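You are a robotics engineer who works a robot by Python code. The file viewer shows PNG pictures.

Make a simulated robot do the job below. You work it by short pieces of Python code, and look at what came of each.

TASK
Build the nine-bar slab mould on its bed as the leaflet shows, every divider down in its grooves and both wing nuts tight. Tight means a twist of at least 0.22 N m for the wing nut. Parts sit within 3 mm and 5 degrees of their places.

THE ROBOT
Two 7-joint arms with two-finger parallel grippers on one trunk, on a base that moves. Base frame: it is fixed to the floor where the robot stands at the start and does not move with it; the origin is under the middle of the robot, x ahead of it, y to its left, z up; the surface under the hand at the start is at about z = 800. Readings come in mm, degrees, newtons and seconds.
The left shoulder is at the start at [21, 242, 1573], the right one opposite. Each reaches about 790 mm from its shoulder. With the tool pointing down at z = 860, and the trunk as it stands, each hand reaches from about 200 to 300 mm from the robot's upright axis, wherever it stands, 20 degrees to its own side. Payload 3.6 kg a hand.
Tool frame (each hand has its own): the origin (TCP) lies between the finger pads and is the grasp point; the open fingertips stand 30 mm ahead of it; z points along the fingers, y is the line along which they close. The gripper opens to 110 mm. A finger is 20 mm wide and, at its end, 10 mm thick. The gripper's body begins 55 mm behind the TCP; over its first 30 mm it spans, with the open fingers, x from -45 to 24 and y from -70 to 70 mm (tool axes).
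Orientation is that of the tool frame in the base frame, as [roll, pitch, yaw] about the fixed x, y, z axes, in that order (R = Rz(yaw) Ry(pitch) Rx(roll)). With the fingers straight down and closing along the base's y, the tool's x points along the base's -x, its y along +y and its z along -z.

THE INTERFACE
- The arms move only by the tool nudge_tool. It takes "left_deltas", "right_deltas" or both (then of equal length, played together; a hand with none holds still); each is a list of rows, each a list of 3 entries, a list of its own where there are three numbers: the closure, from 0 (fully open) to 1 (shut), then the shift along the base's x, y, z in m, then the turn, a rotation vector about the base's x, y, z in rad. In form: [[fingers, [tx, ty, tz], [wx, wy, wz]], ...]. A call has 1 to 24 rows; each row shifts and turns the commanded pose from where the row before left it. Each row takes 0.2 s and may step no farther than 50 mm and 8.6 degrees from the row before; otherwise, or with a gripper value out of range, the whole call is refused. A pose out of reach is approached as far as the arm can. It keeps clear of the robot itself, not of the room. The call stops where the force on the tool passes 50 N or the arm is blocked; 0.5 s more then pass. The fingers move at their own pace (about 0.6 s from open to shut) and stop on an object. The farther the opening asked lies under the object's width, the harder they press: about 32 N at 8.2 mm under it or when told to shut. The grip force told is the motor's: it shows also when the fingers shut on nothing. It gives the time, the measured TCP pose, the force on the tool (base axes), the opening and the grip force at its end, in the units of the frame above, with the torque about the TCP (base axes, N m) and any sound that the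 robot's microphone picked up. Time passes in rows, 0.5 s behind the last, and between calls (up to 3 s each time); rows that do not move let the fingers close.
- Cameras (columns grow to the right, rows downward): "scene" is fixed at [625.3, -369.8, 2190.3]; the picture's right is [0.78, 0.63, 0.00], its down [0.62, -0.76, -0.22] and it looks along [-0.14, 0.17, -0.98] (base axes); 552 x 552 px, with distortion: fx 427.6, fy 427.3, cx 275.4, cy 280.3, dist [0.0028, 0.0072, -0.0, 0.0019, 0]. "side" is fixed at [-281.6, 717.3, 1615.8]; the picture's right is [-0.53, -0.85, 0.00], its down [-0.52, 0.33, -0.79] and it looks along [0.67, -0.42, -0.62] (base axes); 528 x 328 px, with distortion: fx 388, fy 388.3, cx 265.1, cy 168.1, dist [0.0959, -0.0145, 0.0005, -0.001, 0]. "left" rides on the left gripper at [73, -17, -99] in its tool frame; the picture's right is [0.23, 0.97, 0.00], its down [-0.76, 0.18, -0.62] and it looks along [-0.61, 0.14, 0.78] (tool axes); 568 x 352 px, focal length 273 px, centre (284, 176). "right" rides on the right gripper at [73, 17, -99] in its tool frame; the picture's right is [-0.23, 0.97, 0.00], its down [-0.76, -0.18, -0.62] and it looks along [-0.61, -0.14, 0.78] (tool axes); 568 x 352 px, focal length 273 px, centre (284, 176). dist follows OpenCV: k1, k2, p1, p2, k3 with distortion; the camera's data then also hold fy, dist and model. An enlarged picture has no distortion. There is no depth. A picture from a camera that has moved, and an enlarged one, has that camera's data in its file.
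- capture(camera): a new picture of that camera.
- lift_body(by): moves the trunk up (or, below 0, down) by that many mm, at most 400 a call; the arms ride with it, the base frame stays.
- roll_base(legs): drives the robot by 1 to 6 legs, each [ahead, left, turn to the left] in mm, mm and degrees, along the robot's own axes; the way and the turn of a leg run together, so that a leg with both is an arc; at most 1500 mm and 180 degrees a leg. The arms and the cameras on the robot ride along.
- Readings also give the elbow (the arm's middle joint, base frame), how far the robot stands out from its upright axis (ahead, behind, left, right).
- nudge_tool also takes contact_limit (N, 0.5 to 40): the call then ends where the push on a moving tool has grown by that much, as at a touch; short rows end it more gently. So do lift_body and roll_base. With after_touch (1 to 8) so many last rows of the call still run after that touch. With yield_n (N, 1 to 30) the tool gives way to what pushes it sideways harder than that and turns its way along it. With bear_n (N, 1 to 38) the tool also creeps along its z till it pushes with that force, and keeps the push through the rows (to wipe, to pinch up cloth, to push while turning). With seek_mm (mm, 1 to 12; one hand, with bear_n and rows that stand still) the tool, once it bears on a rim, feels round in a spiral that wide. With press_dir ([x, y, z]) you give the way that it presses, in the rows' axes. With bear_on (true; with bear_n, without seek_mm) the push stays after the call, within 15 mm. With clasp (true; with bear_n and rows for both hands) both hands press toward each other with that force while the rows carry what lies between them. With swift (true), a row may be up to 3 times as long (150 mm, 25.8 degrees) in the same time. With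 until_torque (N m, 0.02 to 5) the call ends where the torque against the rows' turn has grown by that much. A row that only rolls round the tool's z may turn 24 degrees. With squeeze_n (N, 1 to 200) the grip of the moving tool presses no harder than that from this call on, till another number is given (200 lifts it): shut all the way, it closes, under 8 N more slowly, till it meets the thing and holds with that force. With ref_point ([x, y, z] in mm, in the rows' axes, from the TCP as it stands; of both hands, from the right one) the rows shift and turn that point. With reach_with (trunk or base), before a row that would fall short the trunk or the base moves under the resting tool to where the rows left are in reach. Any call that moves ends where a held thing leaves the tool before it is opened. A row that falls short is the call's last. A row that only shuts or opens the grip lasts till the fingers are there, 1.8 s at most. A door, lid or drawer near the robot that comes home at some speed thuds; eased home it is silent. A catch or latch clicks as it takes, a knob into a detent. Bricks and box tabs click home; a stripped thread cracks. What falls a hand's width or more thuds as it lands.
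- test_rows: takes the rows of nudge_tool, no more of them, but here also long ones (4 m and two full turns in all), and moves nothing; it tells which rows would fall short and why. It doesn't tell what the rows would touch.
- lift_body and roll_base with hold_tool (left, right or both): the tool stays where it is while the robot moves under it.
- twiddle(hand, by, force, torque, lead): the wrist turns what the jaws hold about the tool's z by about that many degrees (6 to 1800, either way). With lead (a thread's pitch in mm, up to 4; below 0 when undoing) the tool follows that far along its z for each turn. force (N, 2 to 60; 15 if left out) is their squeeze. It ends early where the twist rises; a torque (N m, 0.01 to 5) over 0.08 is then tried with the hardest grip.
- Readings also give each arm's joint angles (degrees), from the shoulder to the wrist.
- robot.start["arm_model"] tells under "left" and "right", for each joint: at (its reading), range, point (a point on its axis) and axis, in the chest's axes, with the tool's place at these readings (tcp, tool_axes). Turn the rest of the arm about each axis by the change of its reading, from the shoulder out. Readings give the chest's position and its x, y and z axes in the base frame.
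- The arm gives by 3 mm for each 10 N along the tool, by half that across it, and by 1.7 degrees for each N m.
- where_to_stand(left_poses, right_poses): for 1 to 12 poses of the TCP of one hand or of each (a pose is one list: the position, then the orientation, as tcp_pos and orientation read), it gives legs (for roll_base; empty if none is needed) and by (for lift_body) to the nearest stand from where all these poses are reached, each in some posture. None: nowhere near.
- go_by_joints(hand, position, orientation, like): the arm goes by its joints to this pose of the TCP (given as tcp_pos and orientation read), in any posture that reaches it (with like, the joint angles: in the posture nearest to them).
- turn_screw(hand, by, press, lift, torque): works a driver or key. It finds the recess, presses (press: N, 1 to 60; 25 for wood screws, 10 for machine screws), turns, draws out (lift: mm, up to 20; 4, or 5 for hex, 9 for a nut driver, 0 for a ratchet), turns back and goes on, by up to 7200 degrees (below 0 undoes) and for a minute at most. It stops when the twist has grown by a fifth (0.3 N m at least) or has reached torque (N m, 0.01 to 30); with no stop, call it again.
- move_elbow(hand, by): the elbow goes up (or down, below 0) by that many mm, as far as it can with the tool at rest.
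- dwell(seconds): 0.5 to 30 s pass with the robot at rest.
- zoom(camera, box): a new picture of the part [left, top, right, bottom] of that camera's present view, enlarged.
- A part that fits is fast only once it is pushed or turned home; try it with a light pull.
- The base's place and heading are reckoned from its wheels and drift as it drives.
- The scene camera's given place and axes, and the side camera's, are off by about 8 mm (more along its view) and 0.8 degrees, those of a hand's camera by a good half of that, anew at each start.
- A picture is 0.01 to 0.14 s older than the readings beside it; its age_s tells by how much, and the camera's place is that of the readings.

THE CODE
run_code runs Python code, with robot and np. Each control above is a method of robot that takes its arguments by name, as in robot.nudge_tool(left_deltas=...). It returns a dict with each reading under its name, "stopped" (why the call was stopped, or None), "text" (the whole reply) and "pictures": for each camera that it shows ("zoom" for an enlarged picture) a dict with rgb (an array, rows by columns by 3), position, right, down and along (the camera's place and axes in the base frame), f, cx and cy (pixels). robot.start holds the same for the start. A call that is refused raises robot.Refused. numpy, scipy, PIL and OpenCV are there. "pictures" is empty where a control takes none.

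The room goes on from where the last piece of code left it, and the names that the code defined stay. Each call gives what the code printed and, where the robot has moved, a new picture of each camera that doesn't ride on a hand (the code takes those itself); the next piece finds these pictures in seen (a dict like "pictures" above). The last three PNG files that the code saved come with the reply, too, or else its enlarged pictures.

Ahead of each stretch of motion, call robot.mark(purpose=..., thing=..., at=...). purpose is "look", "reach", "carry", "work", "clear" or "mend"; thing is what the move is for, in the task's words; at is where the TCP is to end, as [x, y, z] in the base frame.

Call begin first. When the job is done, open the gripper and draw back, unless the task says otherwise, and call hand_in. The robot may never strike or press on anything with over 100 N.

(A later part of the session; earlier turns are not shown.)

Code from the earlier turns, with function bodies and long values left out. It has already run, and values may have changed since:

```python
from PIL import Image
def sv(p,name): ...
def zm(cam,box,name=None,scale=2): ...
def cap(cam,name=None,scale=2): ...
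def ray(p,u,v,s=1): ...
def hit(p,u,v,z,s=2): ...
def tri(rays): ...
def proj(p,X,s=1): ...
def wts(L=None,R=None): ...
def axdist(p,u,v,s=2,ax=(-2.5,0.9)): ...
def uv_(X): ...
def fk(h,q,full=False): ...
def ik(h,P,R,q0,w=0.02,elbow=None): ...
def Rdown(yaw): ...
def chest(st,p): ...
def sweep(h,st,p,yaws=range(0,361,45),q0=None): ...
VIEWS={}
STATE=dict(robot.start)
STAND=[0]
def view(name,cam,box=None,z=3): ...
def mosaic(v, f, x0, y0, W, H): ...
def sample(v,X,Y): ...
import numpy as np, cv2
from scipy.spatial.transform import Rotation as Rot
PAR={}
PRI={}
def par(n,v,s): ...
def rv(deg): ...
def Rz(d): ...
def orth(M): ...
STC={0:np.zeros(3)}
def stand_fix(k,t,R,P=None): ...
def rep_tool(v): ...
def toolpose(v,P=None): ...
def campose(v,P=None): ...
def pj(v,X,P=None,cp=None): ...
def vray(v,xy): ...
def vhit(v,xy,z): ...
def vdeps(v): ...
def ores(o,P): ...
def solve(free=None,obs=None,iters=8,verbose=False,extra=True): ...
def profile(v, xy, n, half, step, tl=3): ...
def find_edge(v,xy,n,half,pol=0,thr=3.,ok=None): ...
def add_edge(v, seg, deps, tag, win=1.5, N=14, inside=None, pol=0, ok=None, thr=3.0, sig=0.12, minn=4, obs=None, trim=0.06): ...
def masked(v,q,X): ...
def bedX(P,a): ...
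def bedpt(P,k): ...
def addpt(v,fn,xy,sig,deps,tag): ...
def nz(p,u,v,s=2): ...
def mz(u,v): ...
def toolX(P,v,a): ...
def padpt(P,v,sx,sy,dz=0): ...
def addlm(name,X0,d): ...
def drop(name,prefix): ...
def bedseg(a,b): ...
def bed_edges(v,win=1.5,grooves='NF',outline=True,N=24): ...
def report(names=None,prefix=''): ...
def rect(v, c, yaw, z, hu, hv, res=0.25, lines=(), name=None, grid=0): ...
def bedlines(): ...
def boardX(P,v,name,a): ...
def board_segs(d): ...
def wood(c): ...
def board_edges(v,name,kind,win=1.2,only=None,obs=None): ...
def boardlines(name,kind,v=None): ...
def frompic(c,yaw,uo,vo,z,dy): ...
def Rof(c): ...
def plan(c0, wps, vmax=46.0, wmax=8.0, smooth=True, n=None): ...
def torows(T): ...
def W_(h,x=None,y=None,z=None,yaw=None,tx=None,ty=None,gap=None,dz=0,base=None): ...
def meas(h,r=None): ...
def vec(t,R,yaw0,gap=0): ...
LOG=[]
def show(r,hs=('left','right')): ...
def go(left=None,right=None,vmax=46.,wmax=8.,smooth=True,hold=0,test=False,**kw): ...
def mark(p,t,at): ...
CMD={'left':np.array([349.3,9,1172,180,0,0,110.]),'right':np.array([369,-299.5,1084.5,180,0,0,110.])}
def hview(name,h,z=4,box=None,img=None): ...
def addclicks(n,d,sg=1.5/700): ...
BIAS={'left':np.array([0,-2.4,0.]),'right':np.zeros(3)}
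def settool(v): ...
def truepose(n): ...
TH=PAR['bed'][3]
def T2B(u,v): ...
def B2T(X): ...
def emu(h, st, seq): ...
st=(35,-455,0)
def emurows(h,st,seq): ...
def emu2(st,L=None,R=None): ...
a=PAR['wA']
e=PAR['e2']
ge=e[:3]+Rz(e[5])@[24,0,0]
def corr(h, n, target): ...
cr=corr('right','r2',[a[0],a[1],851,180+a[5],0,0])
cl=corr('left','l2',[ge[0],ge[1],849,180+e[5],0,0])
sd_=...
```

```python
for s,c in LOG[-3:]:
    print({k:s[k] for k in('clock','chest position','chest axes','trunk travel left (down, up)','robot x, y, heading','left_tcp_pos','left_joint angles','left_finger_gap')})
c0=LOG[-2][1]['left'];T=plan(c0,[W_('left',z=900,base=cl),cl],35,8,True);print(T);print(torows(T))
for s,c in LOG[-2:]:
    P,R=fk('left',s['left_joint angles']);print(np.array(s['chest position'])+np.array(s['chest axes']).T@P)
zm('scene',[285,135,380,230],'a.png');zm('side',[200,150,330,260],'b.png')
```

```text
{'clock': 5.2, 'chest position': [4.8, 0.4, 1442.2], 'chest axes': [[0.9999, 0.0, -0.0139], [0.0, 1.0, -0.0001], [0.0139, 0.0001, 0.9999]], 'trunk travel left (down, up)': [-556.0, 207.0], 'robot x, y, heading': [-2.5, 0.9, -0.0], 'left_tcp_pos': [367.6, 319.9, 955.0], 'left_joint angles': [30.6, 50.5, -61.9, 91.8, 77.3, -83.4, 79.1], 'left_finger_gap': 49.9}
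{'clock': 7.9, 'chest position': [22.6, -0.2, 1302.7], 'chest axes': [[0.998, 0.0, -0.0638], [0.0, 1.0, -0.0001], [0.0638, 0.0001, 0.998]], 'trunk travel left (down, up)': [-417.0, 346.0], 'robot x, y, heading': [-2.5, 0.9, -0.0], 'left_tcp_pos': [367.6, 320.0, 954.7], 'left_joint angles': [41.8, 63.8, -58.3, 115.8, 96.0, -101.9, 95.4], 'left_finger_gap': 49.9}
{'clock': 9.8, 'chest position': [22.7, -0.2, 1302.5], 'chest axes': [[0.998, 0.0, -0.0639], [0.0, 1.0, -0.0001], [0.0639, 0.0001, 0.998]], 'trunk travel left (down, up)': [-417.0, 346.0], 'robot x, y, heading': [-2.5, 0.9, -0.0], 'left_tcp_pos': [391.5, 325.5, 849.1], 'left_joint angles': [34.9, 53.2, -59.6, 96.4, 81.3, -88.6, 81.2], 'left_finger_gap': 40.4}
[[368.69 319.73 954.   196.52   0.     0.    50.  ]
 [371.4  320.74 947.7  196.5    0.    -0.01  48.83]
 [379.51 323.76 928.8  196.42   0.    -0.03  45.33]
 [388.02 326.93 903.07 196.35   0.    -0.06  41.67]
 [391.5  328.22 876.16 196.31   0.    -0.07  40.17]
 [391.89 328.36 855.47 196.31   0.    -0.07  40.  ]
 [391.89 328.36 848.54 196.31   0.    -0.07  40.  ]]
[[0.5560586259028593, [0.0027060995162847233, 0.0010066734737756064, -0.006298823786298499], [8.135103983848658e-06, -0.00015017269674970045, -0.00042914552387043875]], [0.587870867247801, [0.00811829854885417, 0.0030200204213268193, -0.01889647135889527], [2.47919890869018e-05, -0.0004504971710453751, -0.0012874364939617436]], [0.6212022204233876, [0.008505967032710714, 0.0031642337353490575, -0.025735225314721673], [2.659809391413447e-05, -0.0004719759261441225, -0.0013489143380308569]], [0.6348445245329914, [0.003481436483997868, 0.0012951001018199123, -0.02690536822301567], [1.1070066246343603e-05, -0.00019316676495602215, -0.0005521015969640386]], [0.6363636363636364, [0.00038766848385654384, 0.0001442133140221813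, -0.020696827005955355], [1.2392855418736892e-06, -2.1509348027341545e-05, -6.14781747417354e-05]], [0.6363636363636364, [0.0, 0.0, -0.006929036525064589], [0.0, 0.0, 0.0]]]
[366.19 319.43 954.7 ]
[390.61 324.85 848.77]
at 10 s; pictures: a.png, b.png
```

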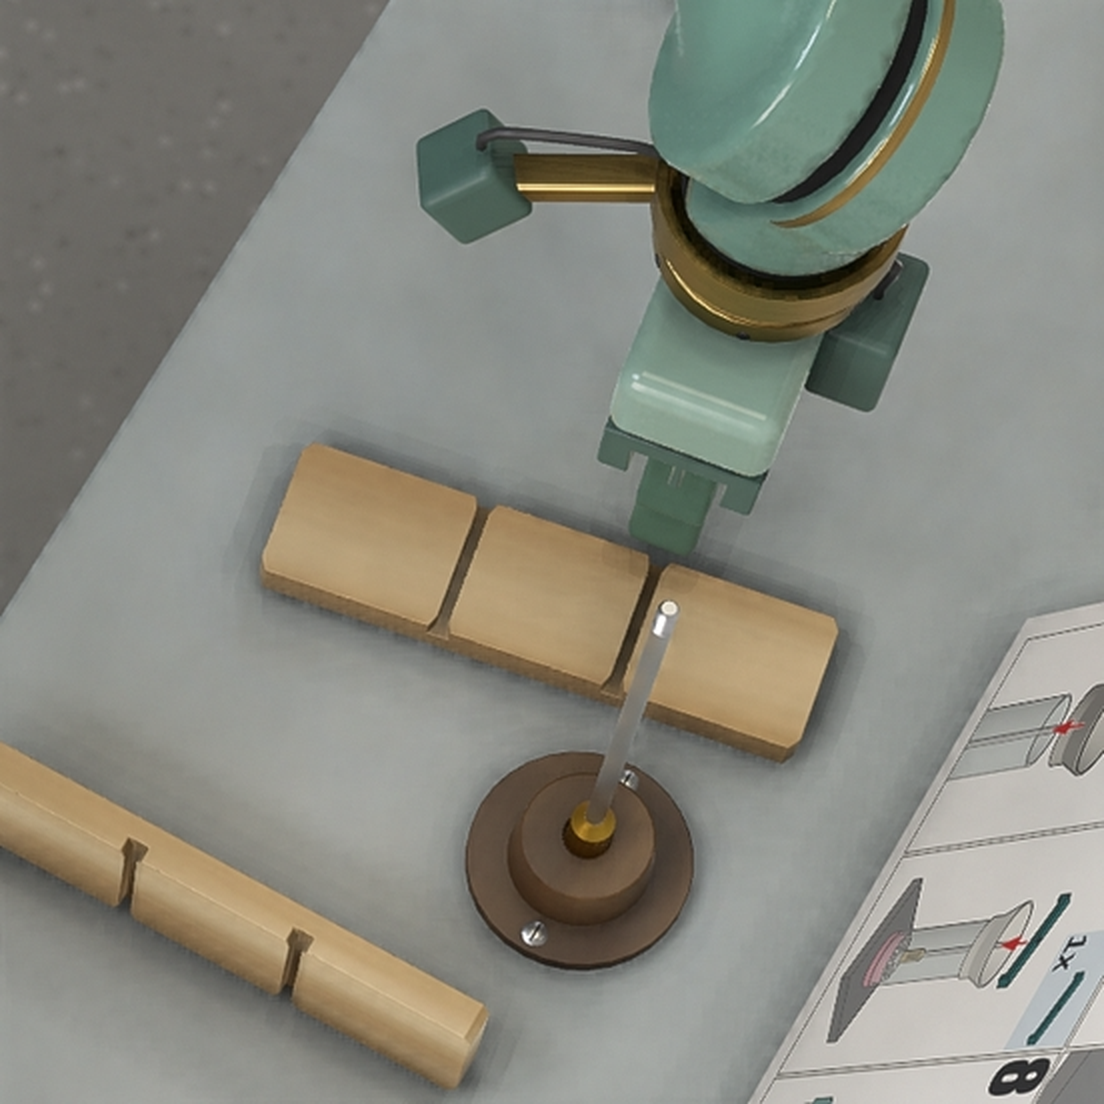

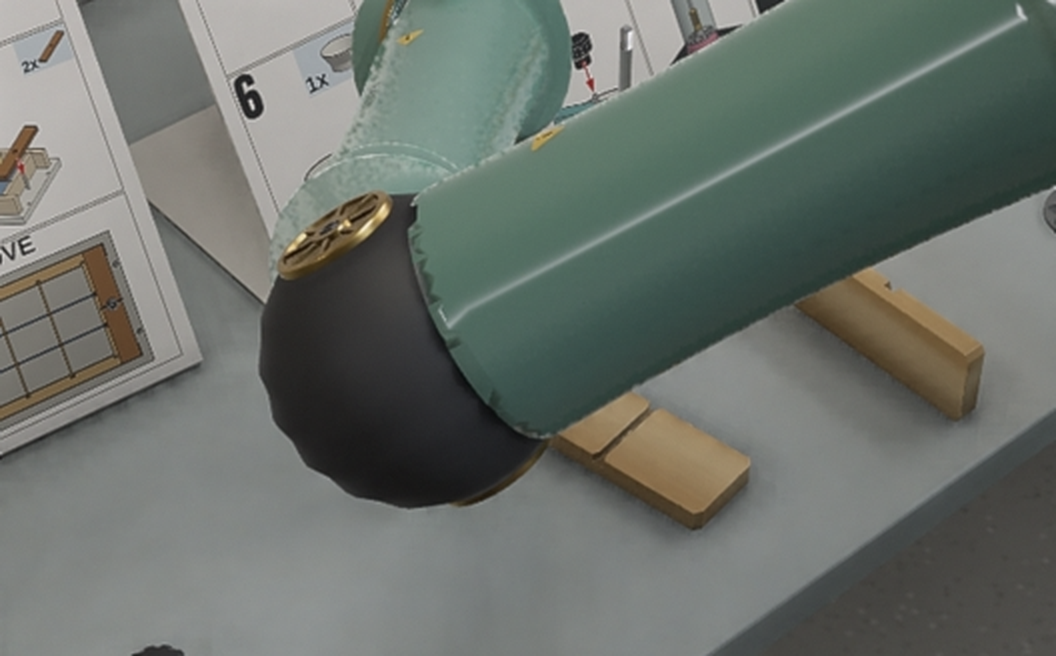

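```python
drop('l3','e2:')
view('sc1','scene',[290,150,375,225],z=6)
e=PAR['e2'];c=e[:3]+Rz(e[5])@[0,-43,0]
im1=rect(VIEWS['sc1'],c,e[5]+90,812.3,40,100,.15,(),None,10);im2=rect(VIEWS['l3'],c,e[5]+90,812.3,40,100,.15,(),None,10)
Image.fromarray(np.vstack([im1,im2])).save('a.png')
q0=np.array(LOG[-2][0]['left_joint angles']);q1=np.array(LOG[-1][0]['left_joint angles'])
for t in(0,.25,.5,.75,1): print(fk('left',q0+t*(q1-q0))[0])
print(Rz(-e[5])@(PAR['rodtop']-c))
```

```text
[ 365.08  319.67 -325.32]
[ 376.44  320.4  -349.68]
[ 385.51  321.59 -375.26]
[ 392.12  323.19 -401.86]
[ 396.13  325.09 -429.24]
[ 37.06 -87.02 132.6 ]
at 10 s; pictures: a.png
```

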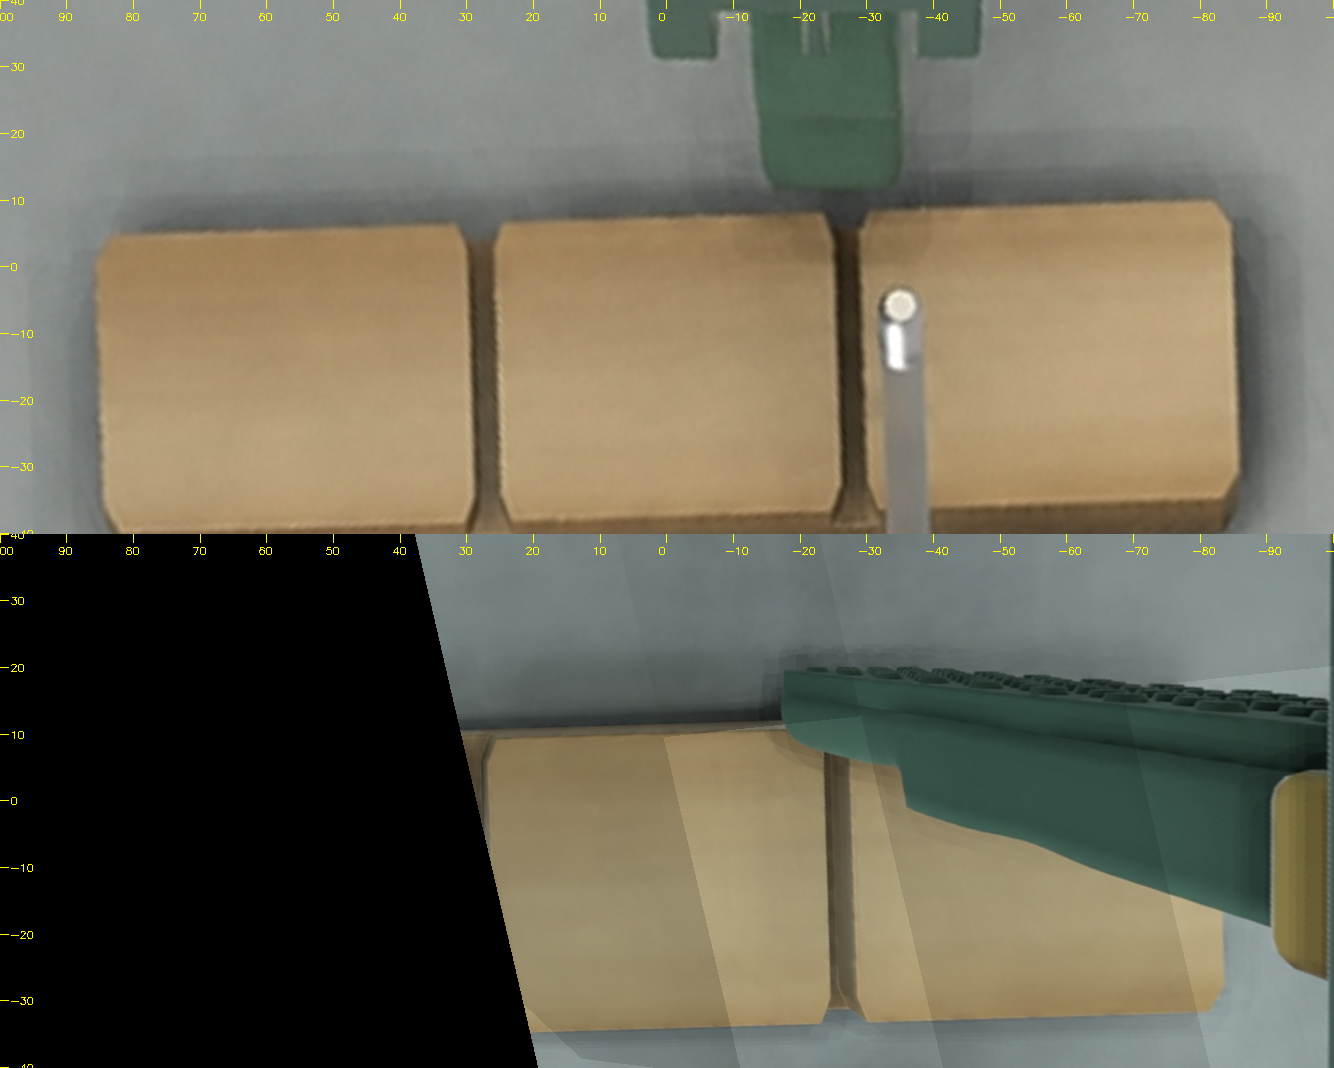

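```python
e=PAR['e2'];ly=e[5]+1.75;lc=e[:3]+Rz(e[5])@[0,-56.6,0]
g=lc+Rz(ly)@[-50,0,0]
cl=corr('left','l3',[g[0],g[1],852,180+ly,0,0]);cl[6]=74
mark('mend','toppled end wall',[g[0],g[1],830])
c0=CMD['right'].copy();c0[6]=0;CMD['right'][6]=0
go(left=[cl],right=[c0],vmax=25)
def hv(name,h,img=None,z=4,box=None):
    v=hview(name,h,z,box,img);settool(v);PRI['v_'+name][1][:]=[.8,.8,.8,.07,.07,.07];return v
hv('l4','left','a.png');hv('r4','right','b.png')
rect(VIEWS['l4'],lc,ly+90,810.5,45,100,.15,[toolX(PAR,VIEWS['l4'],[[10,s*37,30+11],[-10,s*37,41]]) for s in(1,-1)],'c.png',10);
```

```text
t 12.0 stopped: None {"left joints allow a turn about the tool's z of": [270.0, -70.0], "right joints allow a turn about the tool's z of": [0.0, -330.0]}
  left [336.7  252.3  849.5  198.3    0.09   0.03] cmd [337.02 253.91 851.03 198.17  -0.2   -0.01] F [-0.1, 0.5, 0.0] T [0.02, 0.03, -0.02] gap 74.6 grip 0.1 
     q [ 32.  51. -64. 110.  76. -94. 101.] elbow [156.3, 468.4, 1115.2]
  right [ 494.4  -171.    851.7   187.4     0.04   -0.3 ] cmd [ 494.64 -171.48  851.35  187.5     0.05   -0.04] F [1.1, 0.5, 2.0] T [-0.08, 0.41, 0.04] gap 17.4 grip 31.6 
     q [ 30. -14.   7.  70. 126. 117. 132.] elbow [203.9, -170.3, 1043.5]
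l4 cam-implied minus reading (tool axes) [-0.21  0.21 -0.41] [0.08 0.15 0.05]
r4 cam-implied minus reading (tool axes) [-0.83 -1.17  0.07] [ 0.03 -0.04 -0.15]
at 12 s; pictures: scene, side, a.png, b.png, c.png
```

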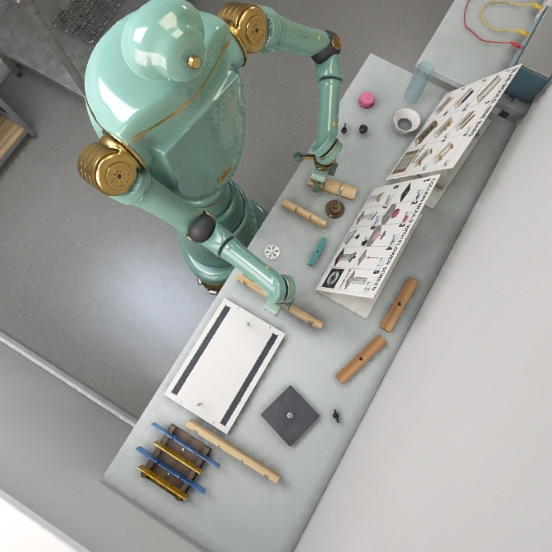

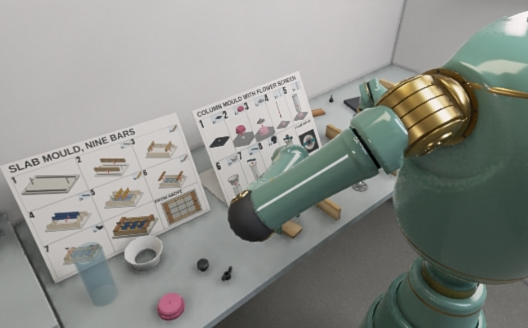

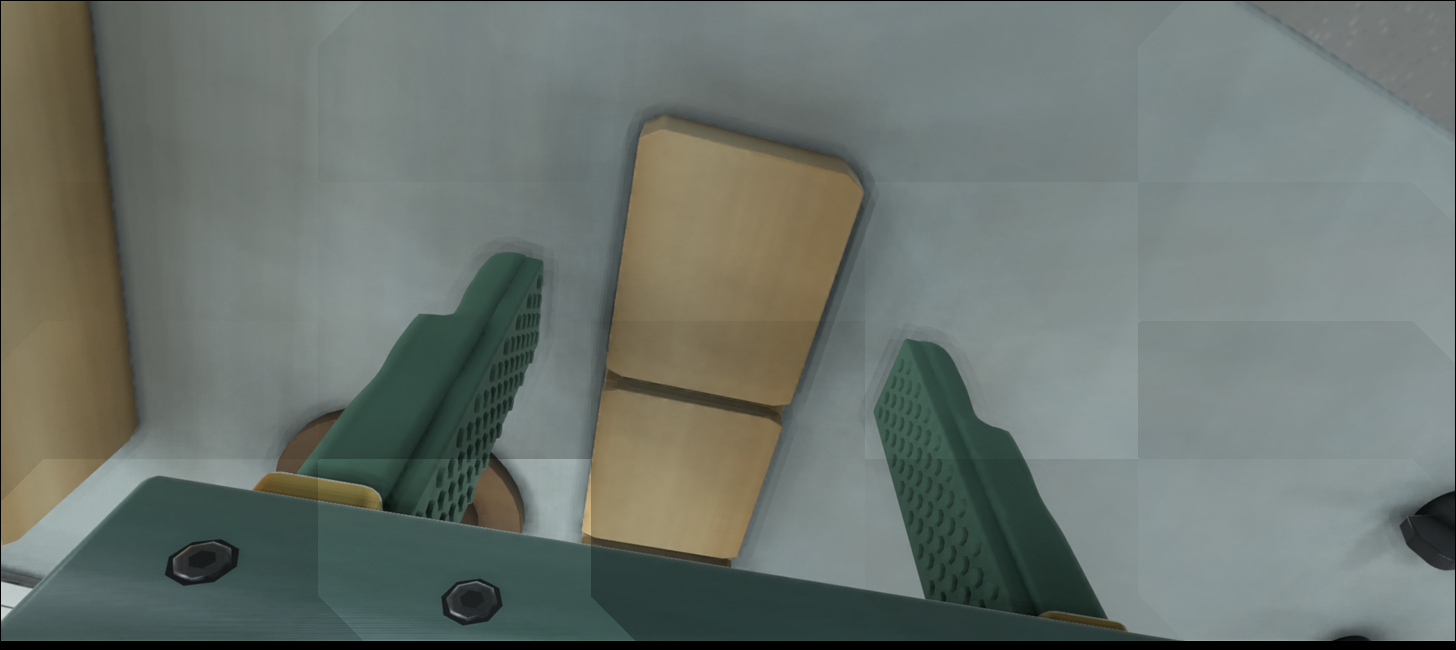

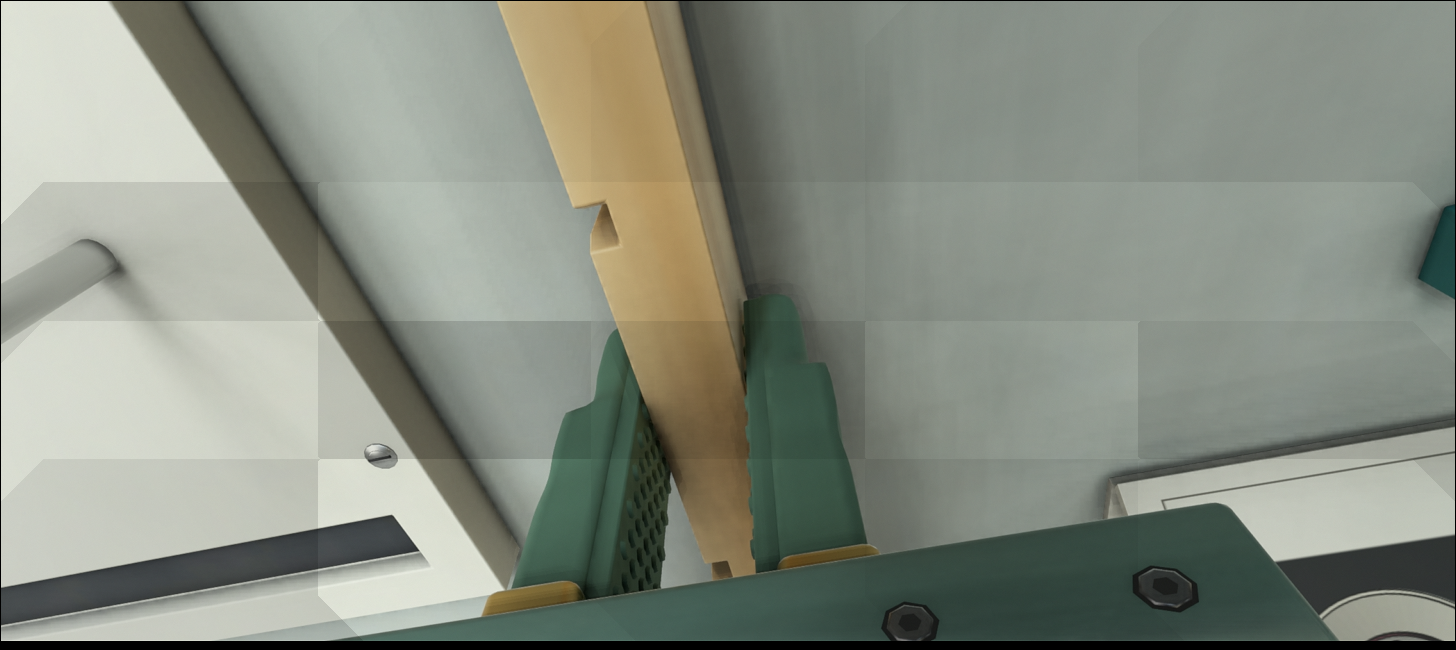

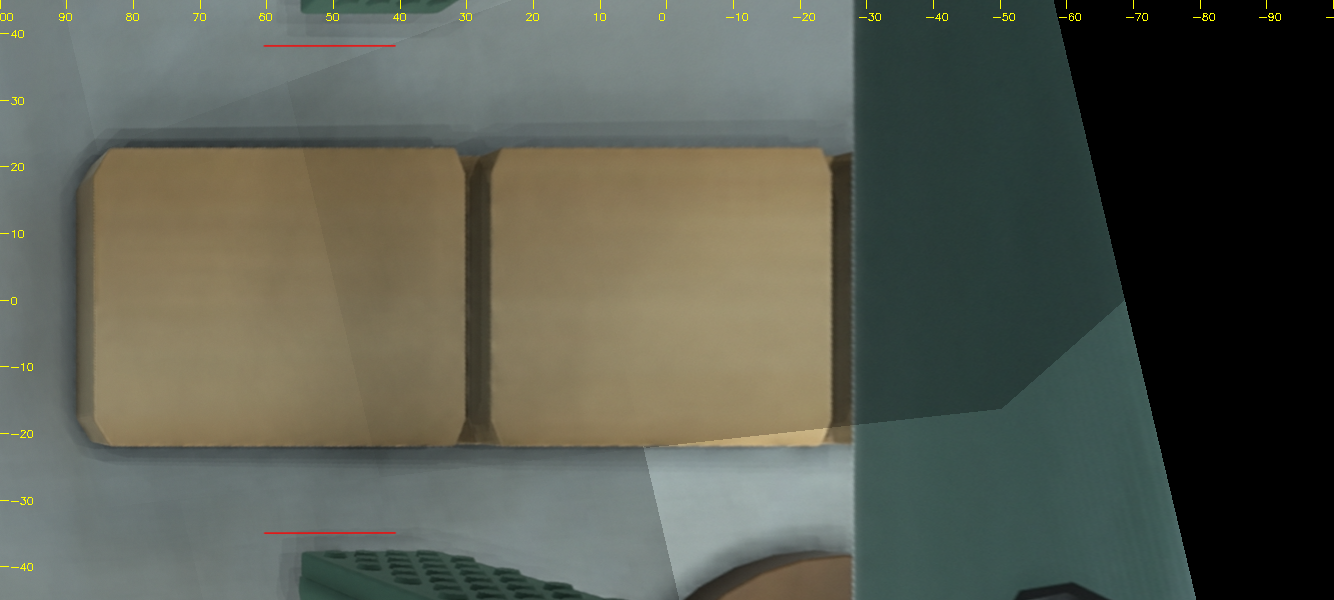

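```python
d=Rz(ly)@[0,-1.2,0]
mark('mend','toppled end wall',[g[0],g[1],829.5])
go(left=[W_('left',CMD['left'][0]+d[0],CMD['left'][1]+d[1],dz=-20.5,gap=62)],vmax=6,smooth=False,contact_limit=4)
def grip(h,gap=0,n=1,**kw):
    CMD[h][6]=gap
    r=robot.nudge_tool(**{h+'_deltas':[[1-gap/110,[0,0,0],[0,0,0]]]*n},**kw);show(r,(h,));return r
grip('left');hv('l5','left','a.png')
```

```text
t 13.5 stopped: None {"left joints allow a turn about the tool's z of": [270.0, -80.0]}
  left [336.3  251.5  831.3  198.2   -0.38   0.19] cmd [337.39 252.77 830.53 198.17  -0.2   -0.01] F [0.2, -0.8, -0.2] T [0.01, -0.02, -0.03] gap 61.6 grip 0.1 
     q [ 30.  49. -64. 107.  73. -92.  99.] elbow [155.0, 456.4, 1108.8]
t 14.6 stopped: None {"left joints allow a turn about the tool's z of": [270.0, -80.0]}
  left [336.4  251.2  831.8  198.2   -0.31   0.32] cmd [337.39 252.77 830.53 198.17  -0.2   -0.01] F [0.2, -0.2, -0.7] T [-0.02, 0.0, 0.0] gap 44.2 grip 32.3 
     q [ 30.  49. -64. 107.  74. -92.  99.] elbow [155.0, 456.4, 1108.8]
l5 cam-implied minus reading (tool axes) [0.46 0.28 0.06] [-0.08 -0.14 -0.  ]
at 15 s; pictures: scene, side, a.png
```

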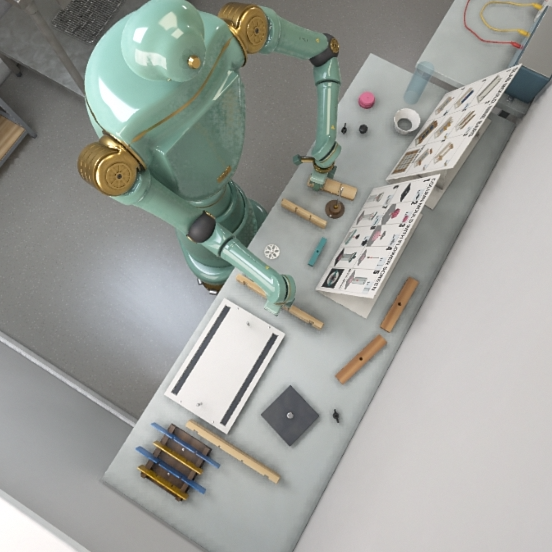

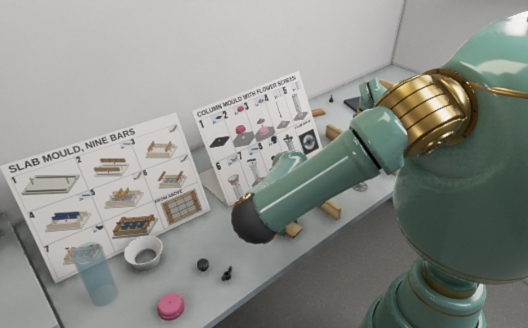

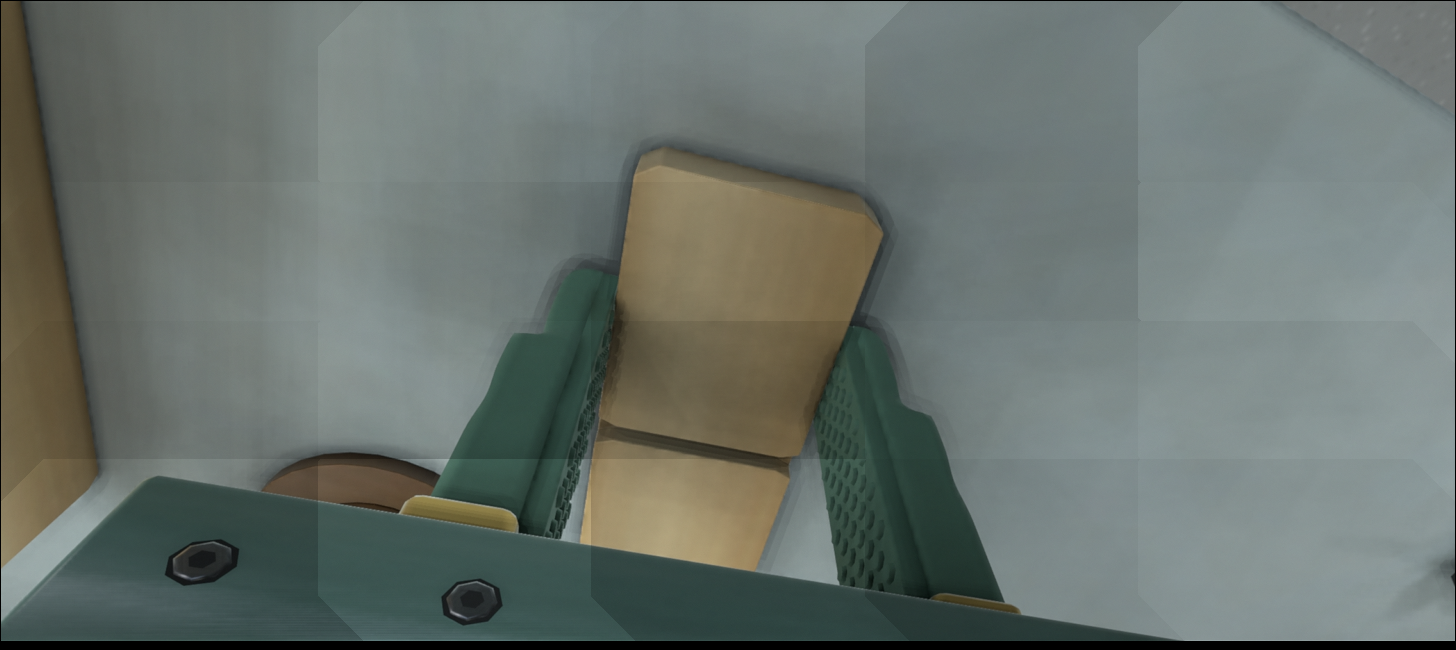

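```python
for w in(1.5,.8):
    bed_edges(VIEWS['r4'],w);board_edges(VIEWS['r4'],'wA','long',w);solve(free=['v_r4'],iters=4)
print('r4',truepose('r4'));report(['r4'])
S1=(35,-455)
rx,ry,_=STATE['robot x, y, heading']
mark('carry','long wall',list(T2B(330,-496))+[945])
up=W_('right',z=940)
pr=W_('right',rx+330-S1[0],ry-496-S1[1],945,270,0,0)
print(pr)
go(left=[W_('left',z=1030,tx=0,ty=0)],right=[up,pr],vmax=40,wmax=7.5)
hv('r5','right','a.png');hv('l6','left','b.png')
```

```text
r4 [ 494.71 -171.08  850.97  187.48   -0.07   -0.32]
r4 bed_cFLcFR -0.16/0.02(5) bed_cNLcFL 0.14/0.09(16) bed_iFLiFR 0.15/0.02(9) bed_iFLoFL 0.18/0.01(4) wA:front1 0.00/0.01(5) wA:front2 -0.01/0.03(11) wA:nf1 -0.00/0.01(5) wA:na1 0.06/0.01(5) wA:nb1 0.06/0.01(5) wA:nf2 -0.05/0.00(5) wA:na2 -0.05/0.01(5)
[292.5 -40.1 945.  270.    0.    0.    0. ]
t 18.4 stopped: None {"left joints allow a turn about the tool's z of": [310.0, -50.0], "right joints allow a turn about the tool's z of": [80.0, -280.0]}
  left [ 335.6  251.8 1030.6  198.3    0.     0. ] cmd [ 337.39  252.77 1030.    198.17    0.      0.  ] F [0.2, -0.9, -0.4] T [0.03, 0.04, 0.01] gap 44.2 grip 31.8 
     q [  54.   60.  -63.  131.  111. -118.  123.] elbow [188.2, 500.8, 1201.1]
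  right [293.5 -38.6 947.  270.1   0.   -0.2] cmd [292.5 -40.1 945.  270.    0.    0. ] F [-0.1, 0.5, -2.0] T [0.01, 0.01, -0.01] gap 17.4 grip 32.3 
     q [ 27.  12. -57. 118. 135. 164.  84.] elbow [182.6, -283.1, 1026.0]
r5 cam-implied minus reading (tool axes) [ 1.76 -0.92 -0.7 ] [ 0.04  0.13 -0.13]
l6 cam-implied minus reading (tool axes) [ 0.9  -1.51 -0.12] [ 0.04 -0.03  0.11]
at 18 s; pictures: scene, side, a.png, b.png
```

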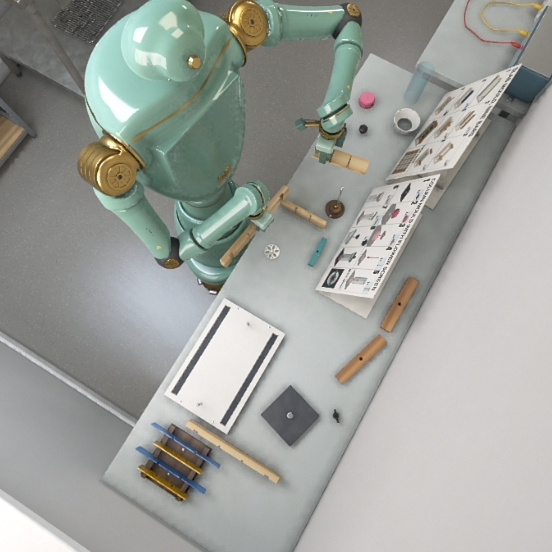

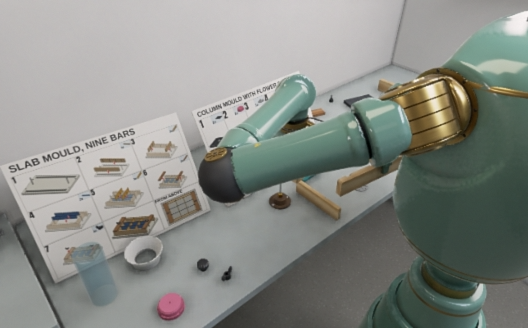

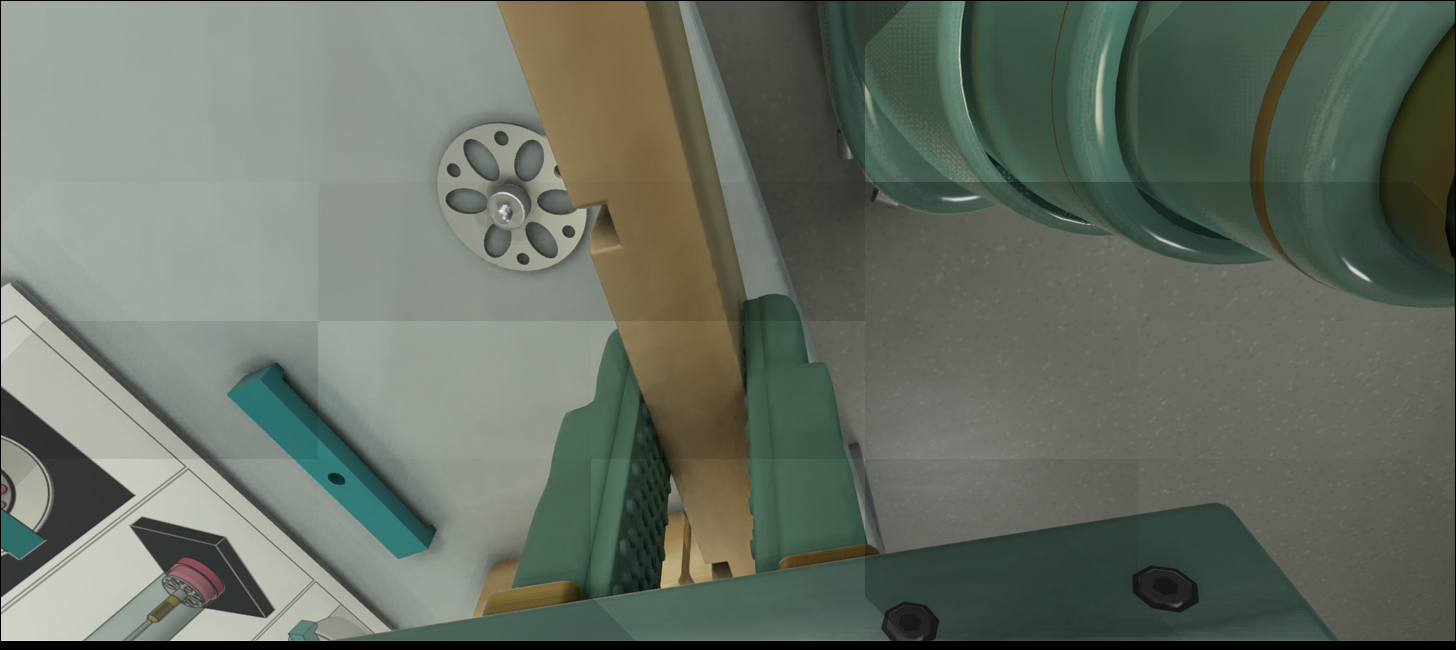

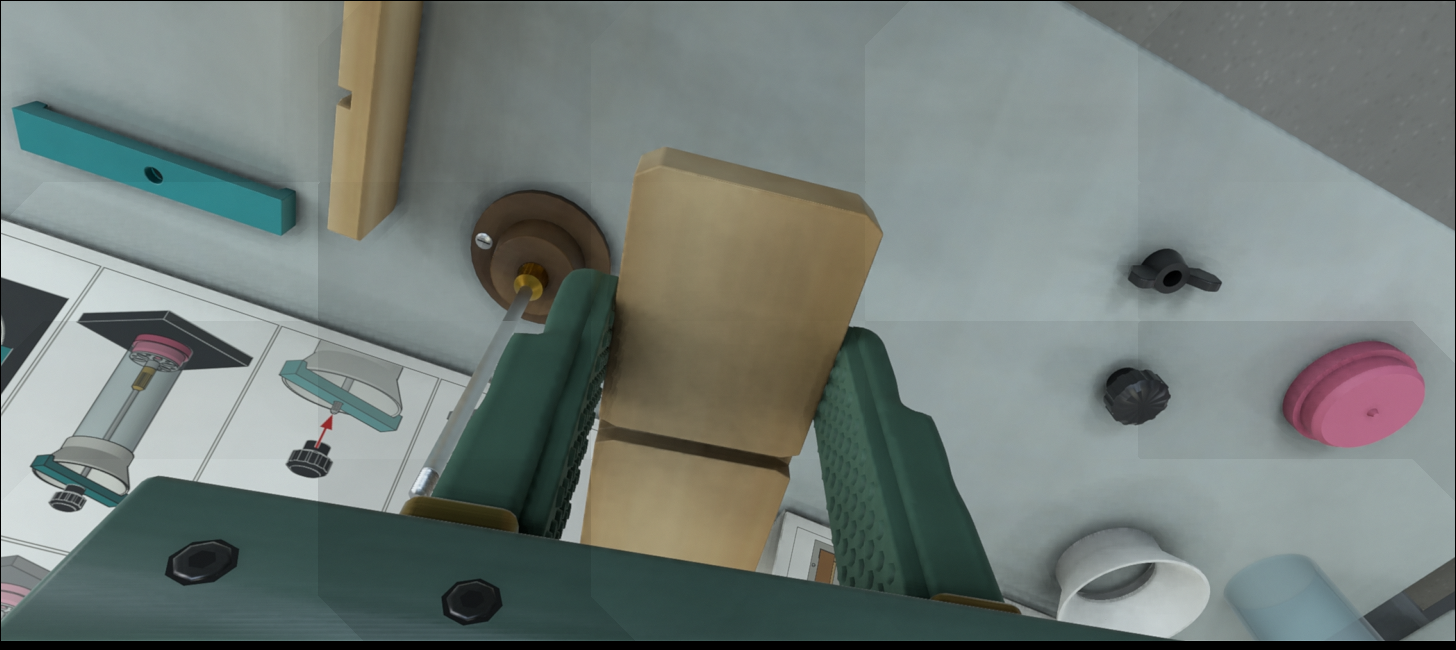

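```python
addclicks('r5',{'teal':(336,478),'flower':(505,211)},2/700)
addclicks('l6',{'teal':(153,175),'bs1':(484,241),'nut2':(1172,278),'pink':(1373,413)})
def w2rep(X,k=None):
    k=STAND[0] if k is None else k
    if k==0: return np.array(X,float)
    d=PAR['stand%d'%k];c=STC[k];X=np.array(X,float)
    return Rz(-d[2])@(X-c-[d[0],d[1],0])+c
def drive(u,v,hd,**kw):
    rx,ry,rh=STATE['robot x, y, heading'];k=STAND[0]
    tgt=w2rep(np.r_[T2B(u,v),0]);dth=TH+hd-(PAR['stand%d'%k][2] if k else 0)-rh
    p=(Rz(-rh)@(tgt-[rx,ry,0]))[:2];a=np.radians(dth)
    Vm=np.array([[np.sin(a)/a,-(1-np.cos(a))/a],[(1-np.cos(a))/a,np.sin(a)/a]]) if abs(a)>1e-6 else np.eye(2)
    l=np.linalg.solve(Vm,p);print('leg',l,dth)
    r=robot.roll_base(legs=[[float(l[0]),float(l[1]),float(dth)]],**kw)
    nx,ny,nh=r['robot x, y, heading'];Q=Rz(nh-rh)
    for h in CMD:
        if kw.get('hold_tool') in(h,'both'): continue
        c=CMD[h];c[:3]=Q@(c[:3]-[rx,ry,0])+[nx,ny,0];c[3]+=nh-rh;c[4:6]=(Q@[c[4],c[5],0])[:2]
    show(r);print('robot',r['robot x, y, heading'],'chest',r['chest position'])
    newstand();return r
def newstand():
    k=STAND[0];n=k+1;nx,ny,nh=STATE['robot x, y, heading'];STC[n]=np.array([nx,ny,0.])
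    t,R=stand_fix(k,STC[n],np.eye(3))
    par('stand%d'%n,[t[0]-nx,t[1]-ny,PAR['stand%d'%k][2] if k else 0],np.array([10,10,1.]));STAND[0]=n
drive(S1[0],S1[1],0)
hv('r6','right','a.png');hv('l7','left','b.png')
```

```text
leg [  68.95 -452.91] 7.9524574509205355
t 21.3 stopped: None 
  left [ 400.2  -155.6  1030.2   206.4     0.09   -0.18] cmd [ 406.47 -152.   1030.    206.47    0.      0.  ] F [-0.2, -0.3, -1.3] T [0.0, 0.01, 0.02] gap 44.2 grip 31.7 
     q [  54.   60.  -63.  131.  110. -118.  123.] elbow [220.5, 69.9, 1201.4]
  right [ 399.2  -450.2   946.8   278.3    -0.17   -0.23] cmd [ 404.33 -448.29  945.    278.3     0.      0.  ] F [0.6, 0.6, -1.2] T [-0.02, -0.03, -0.03] gap 17.4 grip 32.3 
     q [ 27.  12. -57. 118. 135. 164.  84.] elbow [323.9, -704.9, 1022.2]
robot [106.5, -450.3, 8.3] chest [124.8, -449.6, 1303.4]
r6 cam-implied minus reading (tool axes) [ 1.72  0.85 -0.5 ] [-0.16  0.04  0.07]
l7 cam-implied minus reading (tool axes) [-0.05  0.3   0.91] [-0.03  0.21  0.04]
at 21 s; pictures: scene, side, a.png, b.png
```

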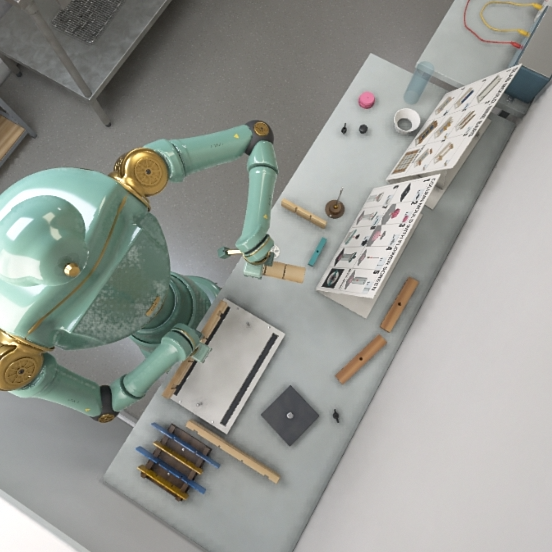

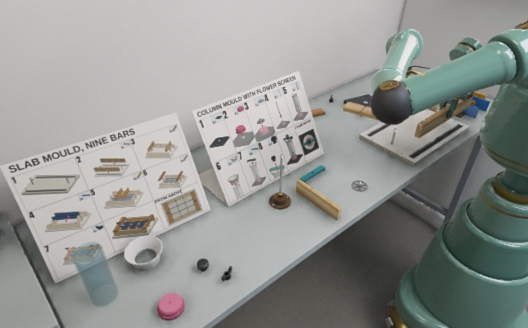

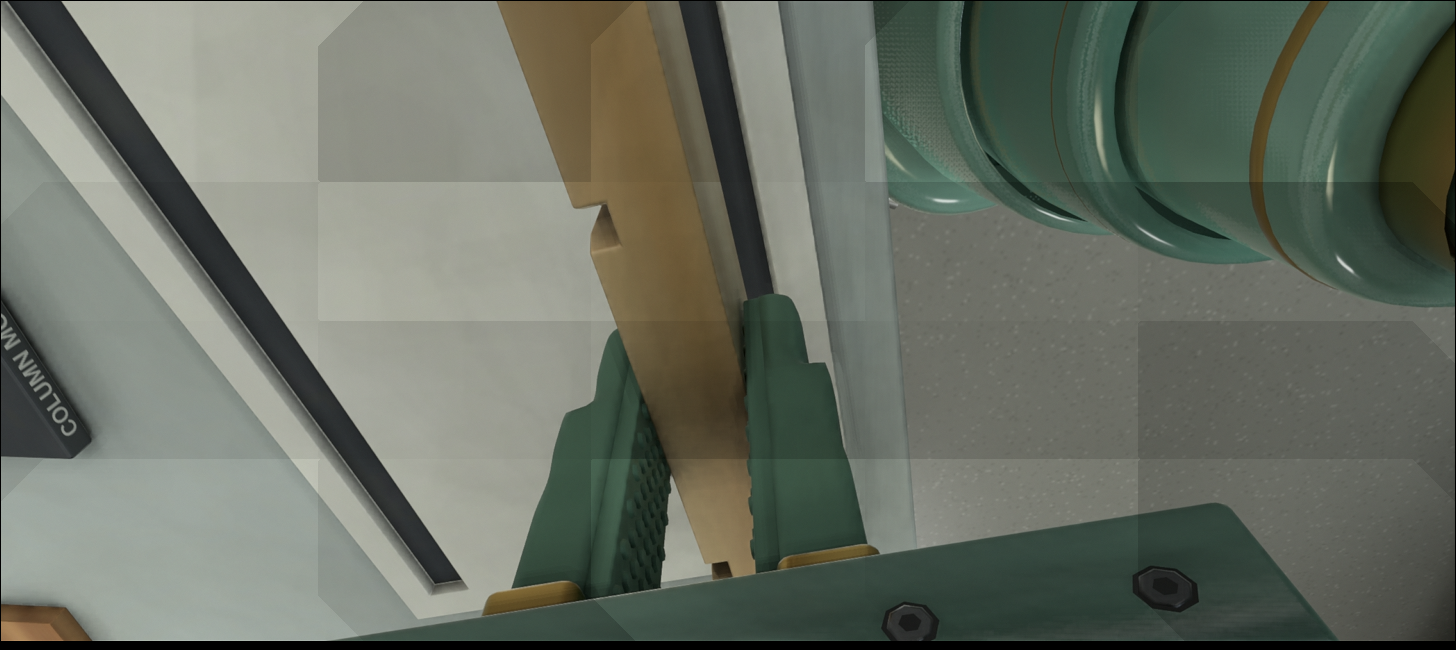

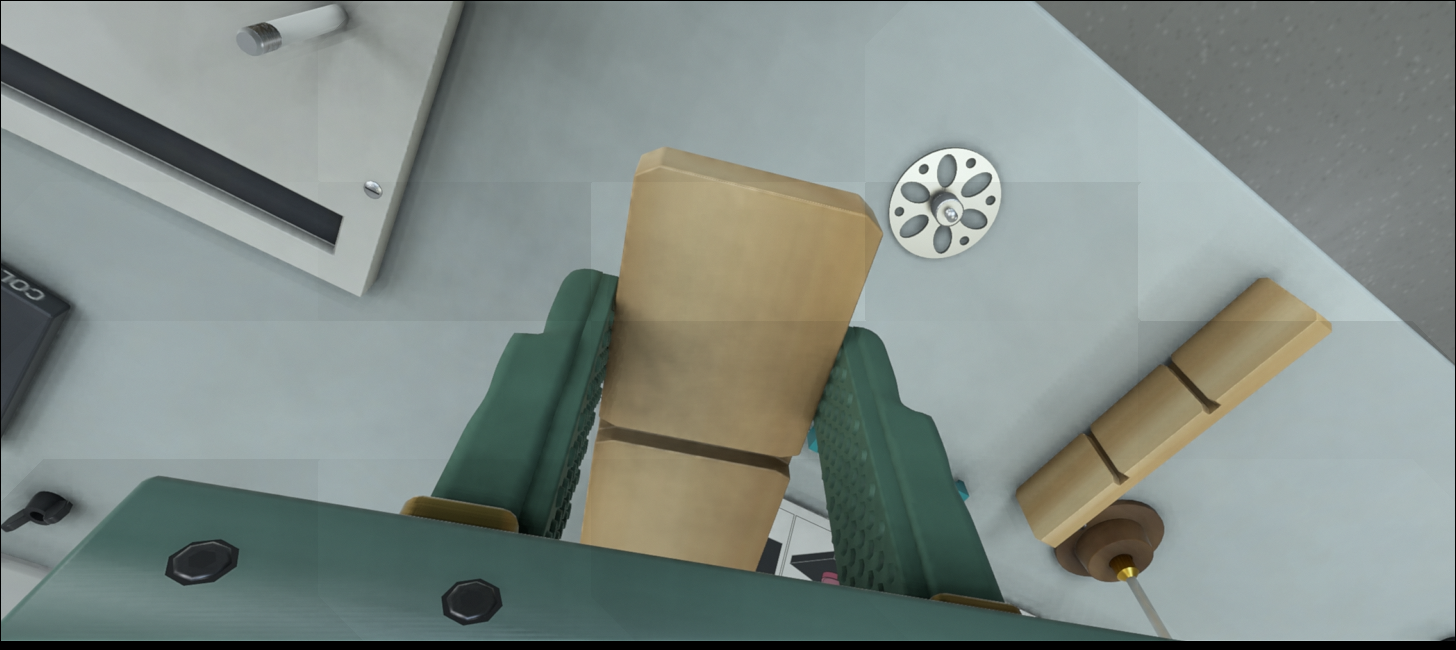

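```python
def dth(): return PAR['stand%d'%STAND[0]][2] if STAND[0] else 0.
def torows(T):
    Q=Rz(-dth())
    return [[float(np.clip(1-b[6]/110,0,1)),[float(x) for x in Q@(b[:3]-a[:3])/1000],[float(x) for x in Q@Rot.from_matrix(Rof(b)@Rof(a).T).as_rotvec()]] for a,b in zip(T[:-1],T[1:])]
def meas(h,r=None):
    r=r or STATE;R=Rot.from_euler('xyz',r[h+'_orientation'],degrees=True).as_matrix()
    return vec(*stand_fix(STAND[0],np.array(r[h+'_tcp_pos']),R),CMD[h][3],CMD[h][6])
def sync(n):
    h=VIEWS[n]['cam'];old=CMD[h][:6].copy();CMD[h][:6]=truepose(n);print('sync',n,CMD[h][:6],'moved by',CMD[h][:6]-old)
FL=np.diag([1.,-1,-1])
def pose6(t,R,yaw0=0):
    c=vec(t,R@FL,yaw0);return np.r_[c[:3],c[4],c[5],c[3]]
def mat6(b): return np.array(b[:3]),rv([b[3],b[4],0])@Rz(b[5])
def inhand(name,vn):
    t,R=toolpose(VIEWS[vn]);tb,Rb=mat6(PAR[name])
    return pose6(FL@R.T@(tb-t),FL@R.T@Rb,90)
def held_world(hn,vn):
    t,R=toolpose(VIEWS[vn]);tb,Rb=mat6(PAR[hn]);return pose6(t+R@FL@tb,R@FL@Rb,90)
def tool_for(hn,b,yaw0):
    # tool pose that puts the held part at pose b
    tb,Rb=mat6(b);th_,Rh=mat6(PAR[hn]);R=Rb@Rh.T@FL;return vec(tb-R@FL@th_,R,yaw0)
def inbed(b):
    B=PAR['bed'];return np.r_[Rz(-B[3])@(b[:3]-B[:3]),(Rz(-B[3])@[b[3],b[4],0])[:2],b[5]-B[3]]
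def frombed(u,v,z,yaw): return np.r_[bedX(PAR,[u,v,z])[0],0,0,yaw+PAR['bed'][3]]
par('h_wA',inhand('wA','r4'),np.array([1,1,1,.3,.15,.3]));print(PAR['h_wA'])
addclicks('r6',{'iFL':(467,588),'oFL':(435,594),'cFL':(417,619)},2.5/700)
addclicks('l7',{'cFL':(360,296),'sFL':(373,189),'iFL':(343,216),'oFL':(333,253),'tNL':(250,41),'flower':(951,215)})
solve(free=['stand1','v_r6','v_l7'])
for w in(2,.8):
    bed_edges(VIEWS['r6'],w);bed_edges(VIEWS['l7'],w);board_edges(VIEWS['l7'],'e1','end',w)
    for n in('r5','r6'): board_edges(VIEWS[n],'h_wA','long',w)
    sd_=solve(iters=4)
for k in ['c_scene','c_left','c_right','stand1','v_r5','v_r6','v_l7','bed','bedd','h_wA']: print(k,PAR[k],sd_[k])
report(['r6','l7']);sync('r6');sync('l7')
print('held wall in bed frame',inbed(held_world('h_wA','r6')))
view('sc2','scene',[155,290,245,410],z=6)
hw=held_world('h_wA','r6');PAR['tmp']=hw
ims=[rect(VIEWS['sc2'],hw,hw[5]+90,hw[2],25,175,.25,boardlines('tmp','long'),None,10)];del PAR['tmp']
Image.fromarray(np.vstack(ims)).save('a.png')
b=PAR['bed'];rect(VIEWS['r6'],b,b[3],b[2],130,190,.3,bedlines(),'b.png',20);
```

```text
[  0.19   0.33  -2.84  -0.11  -0.3  180.03]
c_scene [ 5.66  4.12  8.28  0.11 -0.04 -0.57] [2.3  1.64 1.46 0.07 0.09 0.06]
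c_left [-0.94  2.05 -1.8   0.26  0.25  0.03] [0.39 0.3  0.63 0.07 0.07 0.08]
c_right [ 1.18  3.54 -0.72 -0.18 -0.36 -0.31] [0.34 0.24 0.55 0.04 0.04 0.07]
stand1 [ 0.17  2.13 -0.07] [0.79 0.91 0.06]
v_r5 [ 0.09 -0.89 -0.42 -0.02  0.01 -0.02] [0.62 0.6  0.71 0.07 0.07 0.07]
v_r6 [-0.09  0.17  0.35  0.    0.02 -0.  ] [0.63 0.64 0.37 0.06 0.06 0.06]
v_l7 [ 0.09 -0.16 -0.62 -0.02  0.06  0.01] [0.63 0.64 0.41 0.06 0.06 0.06]
bed [ 484.62 -433.01  814.96    7.94] [0.59 0.55 0.66 0.07]
bedd [116.34 178.11  79.7  100.92 161.6  142.05  64.63  59.97 170.21   0.89] [0.14 0.22 0.11 0.13 0.21 0.35 0.56 0.24 0.31 0.43]
h_wA [  0.09   0.28  -2.66  -0.1   -0.29 180.  ] [0.35 0.22 0.57 0.3  0.14 0.09]
r6 bed_cNLcNR 0.03/0.03(10) bed_cFLcFR -0.04/0.01(18) bed_cNLcFL -0.00/0.01(6) bed_oNLoNR 0.03/0.04(6) bed_iFLiFR 0.04/0.01(19) h_wA:front1 -0.01/0.00(5) h_wA:front2 0.00/0.04(11) h_wA:nf1 0.03/0.04(5) h_wA:na1 -0.04/0.04(5) h_wA:nb1 -0.27/0.01(5) h_wA:nf2 -0.01/0.01(5) h_wA:na2 0.03/0.04(5)
l7 bed_cFLcFR -0.01/0.02(10) bed_cNLcFL -0.05/0.05(15) bed_iFLiFR -0.02/0.02(9) bed_iFLoFL -0.05/0.08(6) e1:back0 0.01/0.01(14) e1:back1 -0.08/0.11(10) e1:nf0 -0.04/0.01(5) e1:na0 0.01/0.04(5) e1:nb0 -0.05/0.04(5) e1:nf1 -0.05/0.01(5) e1:na1 -0.07/0.03(5) e1:nb1 -0.01/0.04(5)
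sync r6 [ 398.99 -449.19  947.4   278.19   -0.2    -0.13] moved by [-5.34 -0.9   2.4  -0.11 -0.2  -0.13]
sync l7 [ 400.27 -152.78 1029.12  206.31    0.04   -0.01] moved by [-6.21 -0.78 -0.88 -0.16  0.04 -0.01]
held wall in bed frame [-86.76  -4.29 129.78  -0.51  -0.01  90.25]
at 21 s; pictures: a.png, b.png
```

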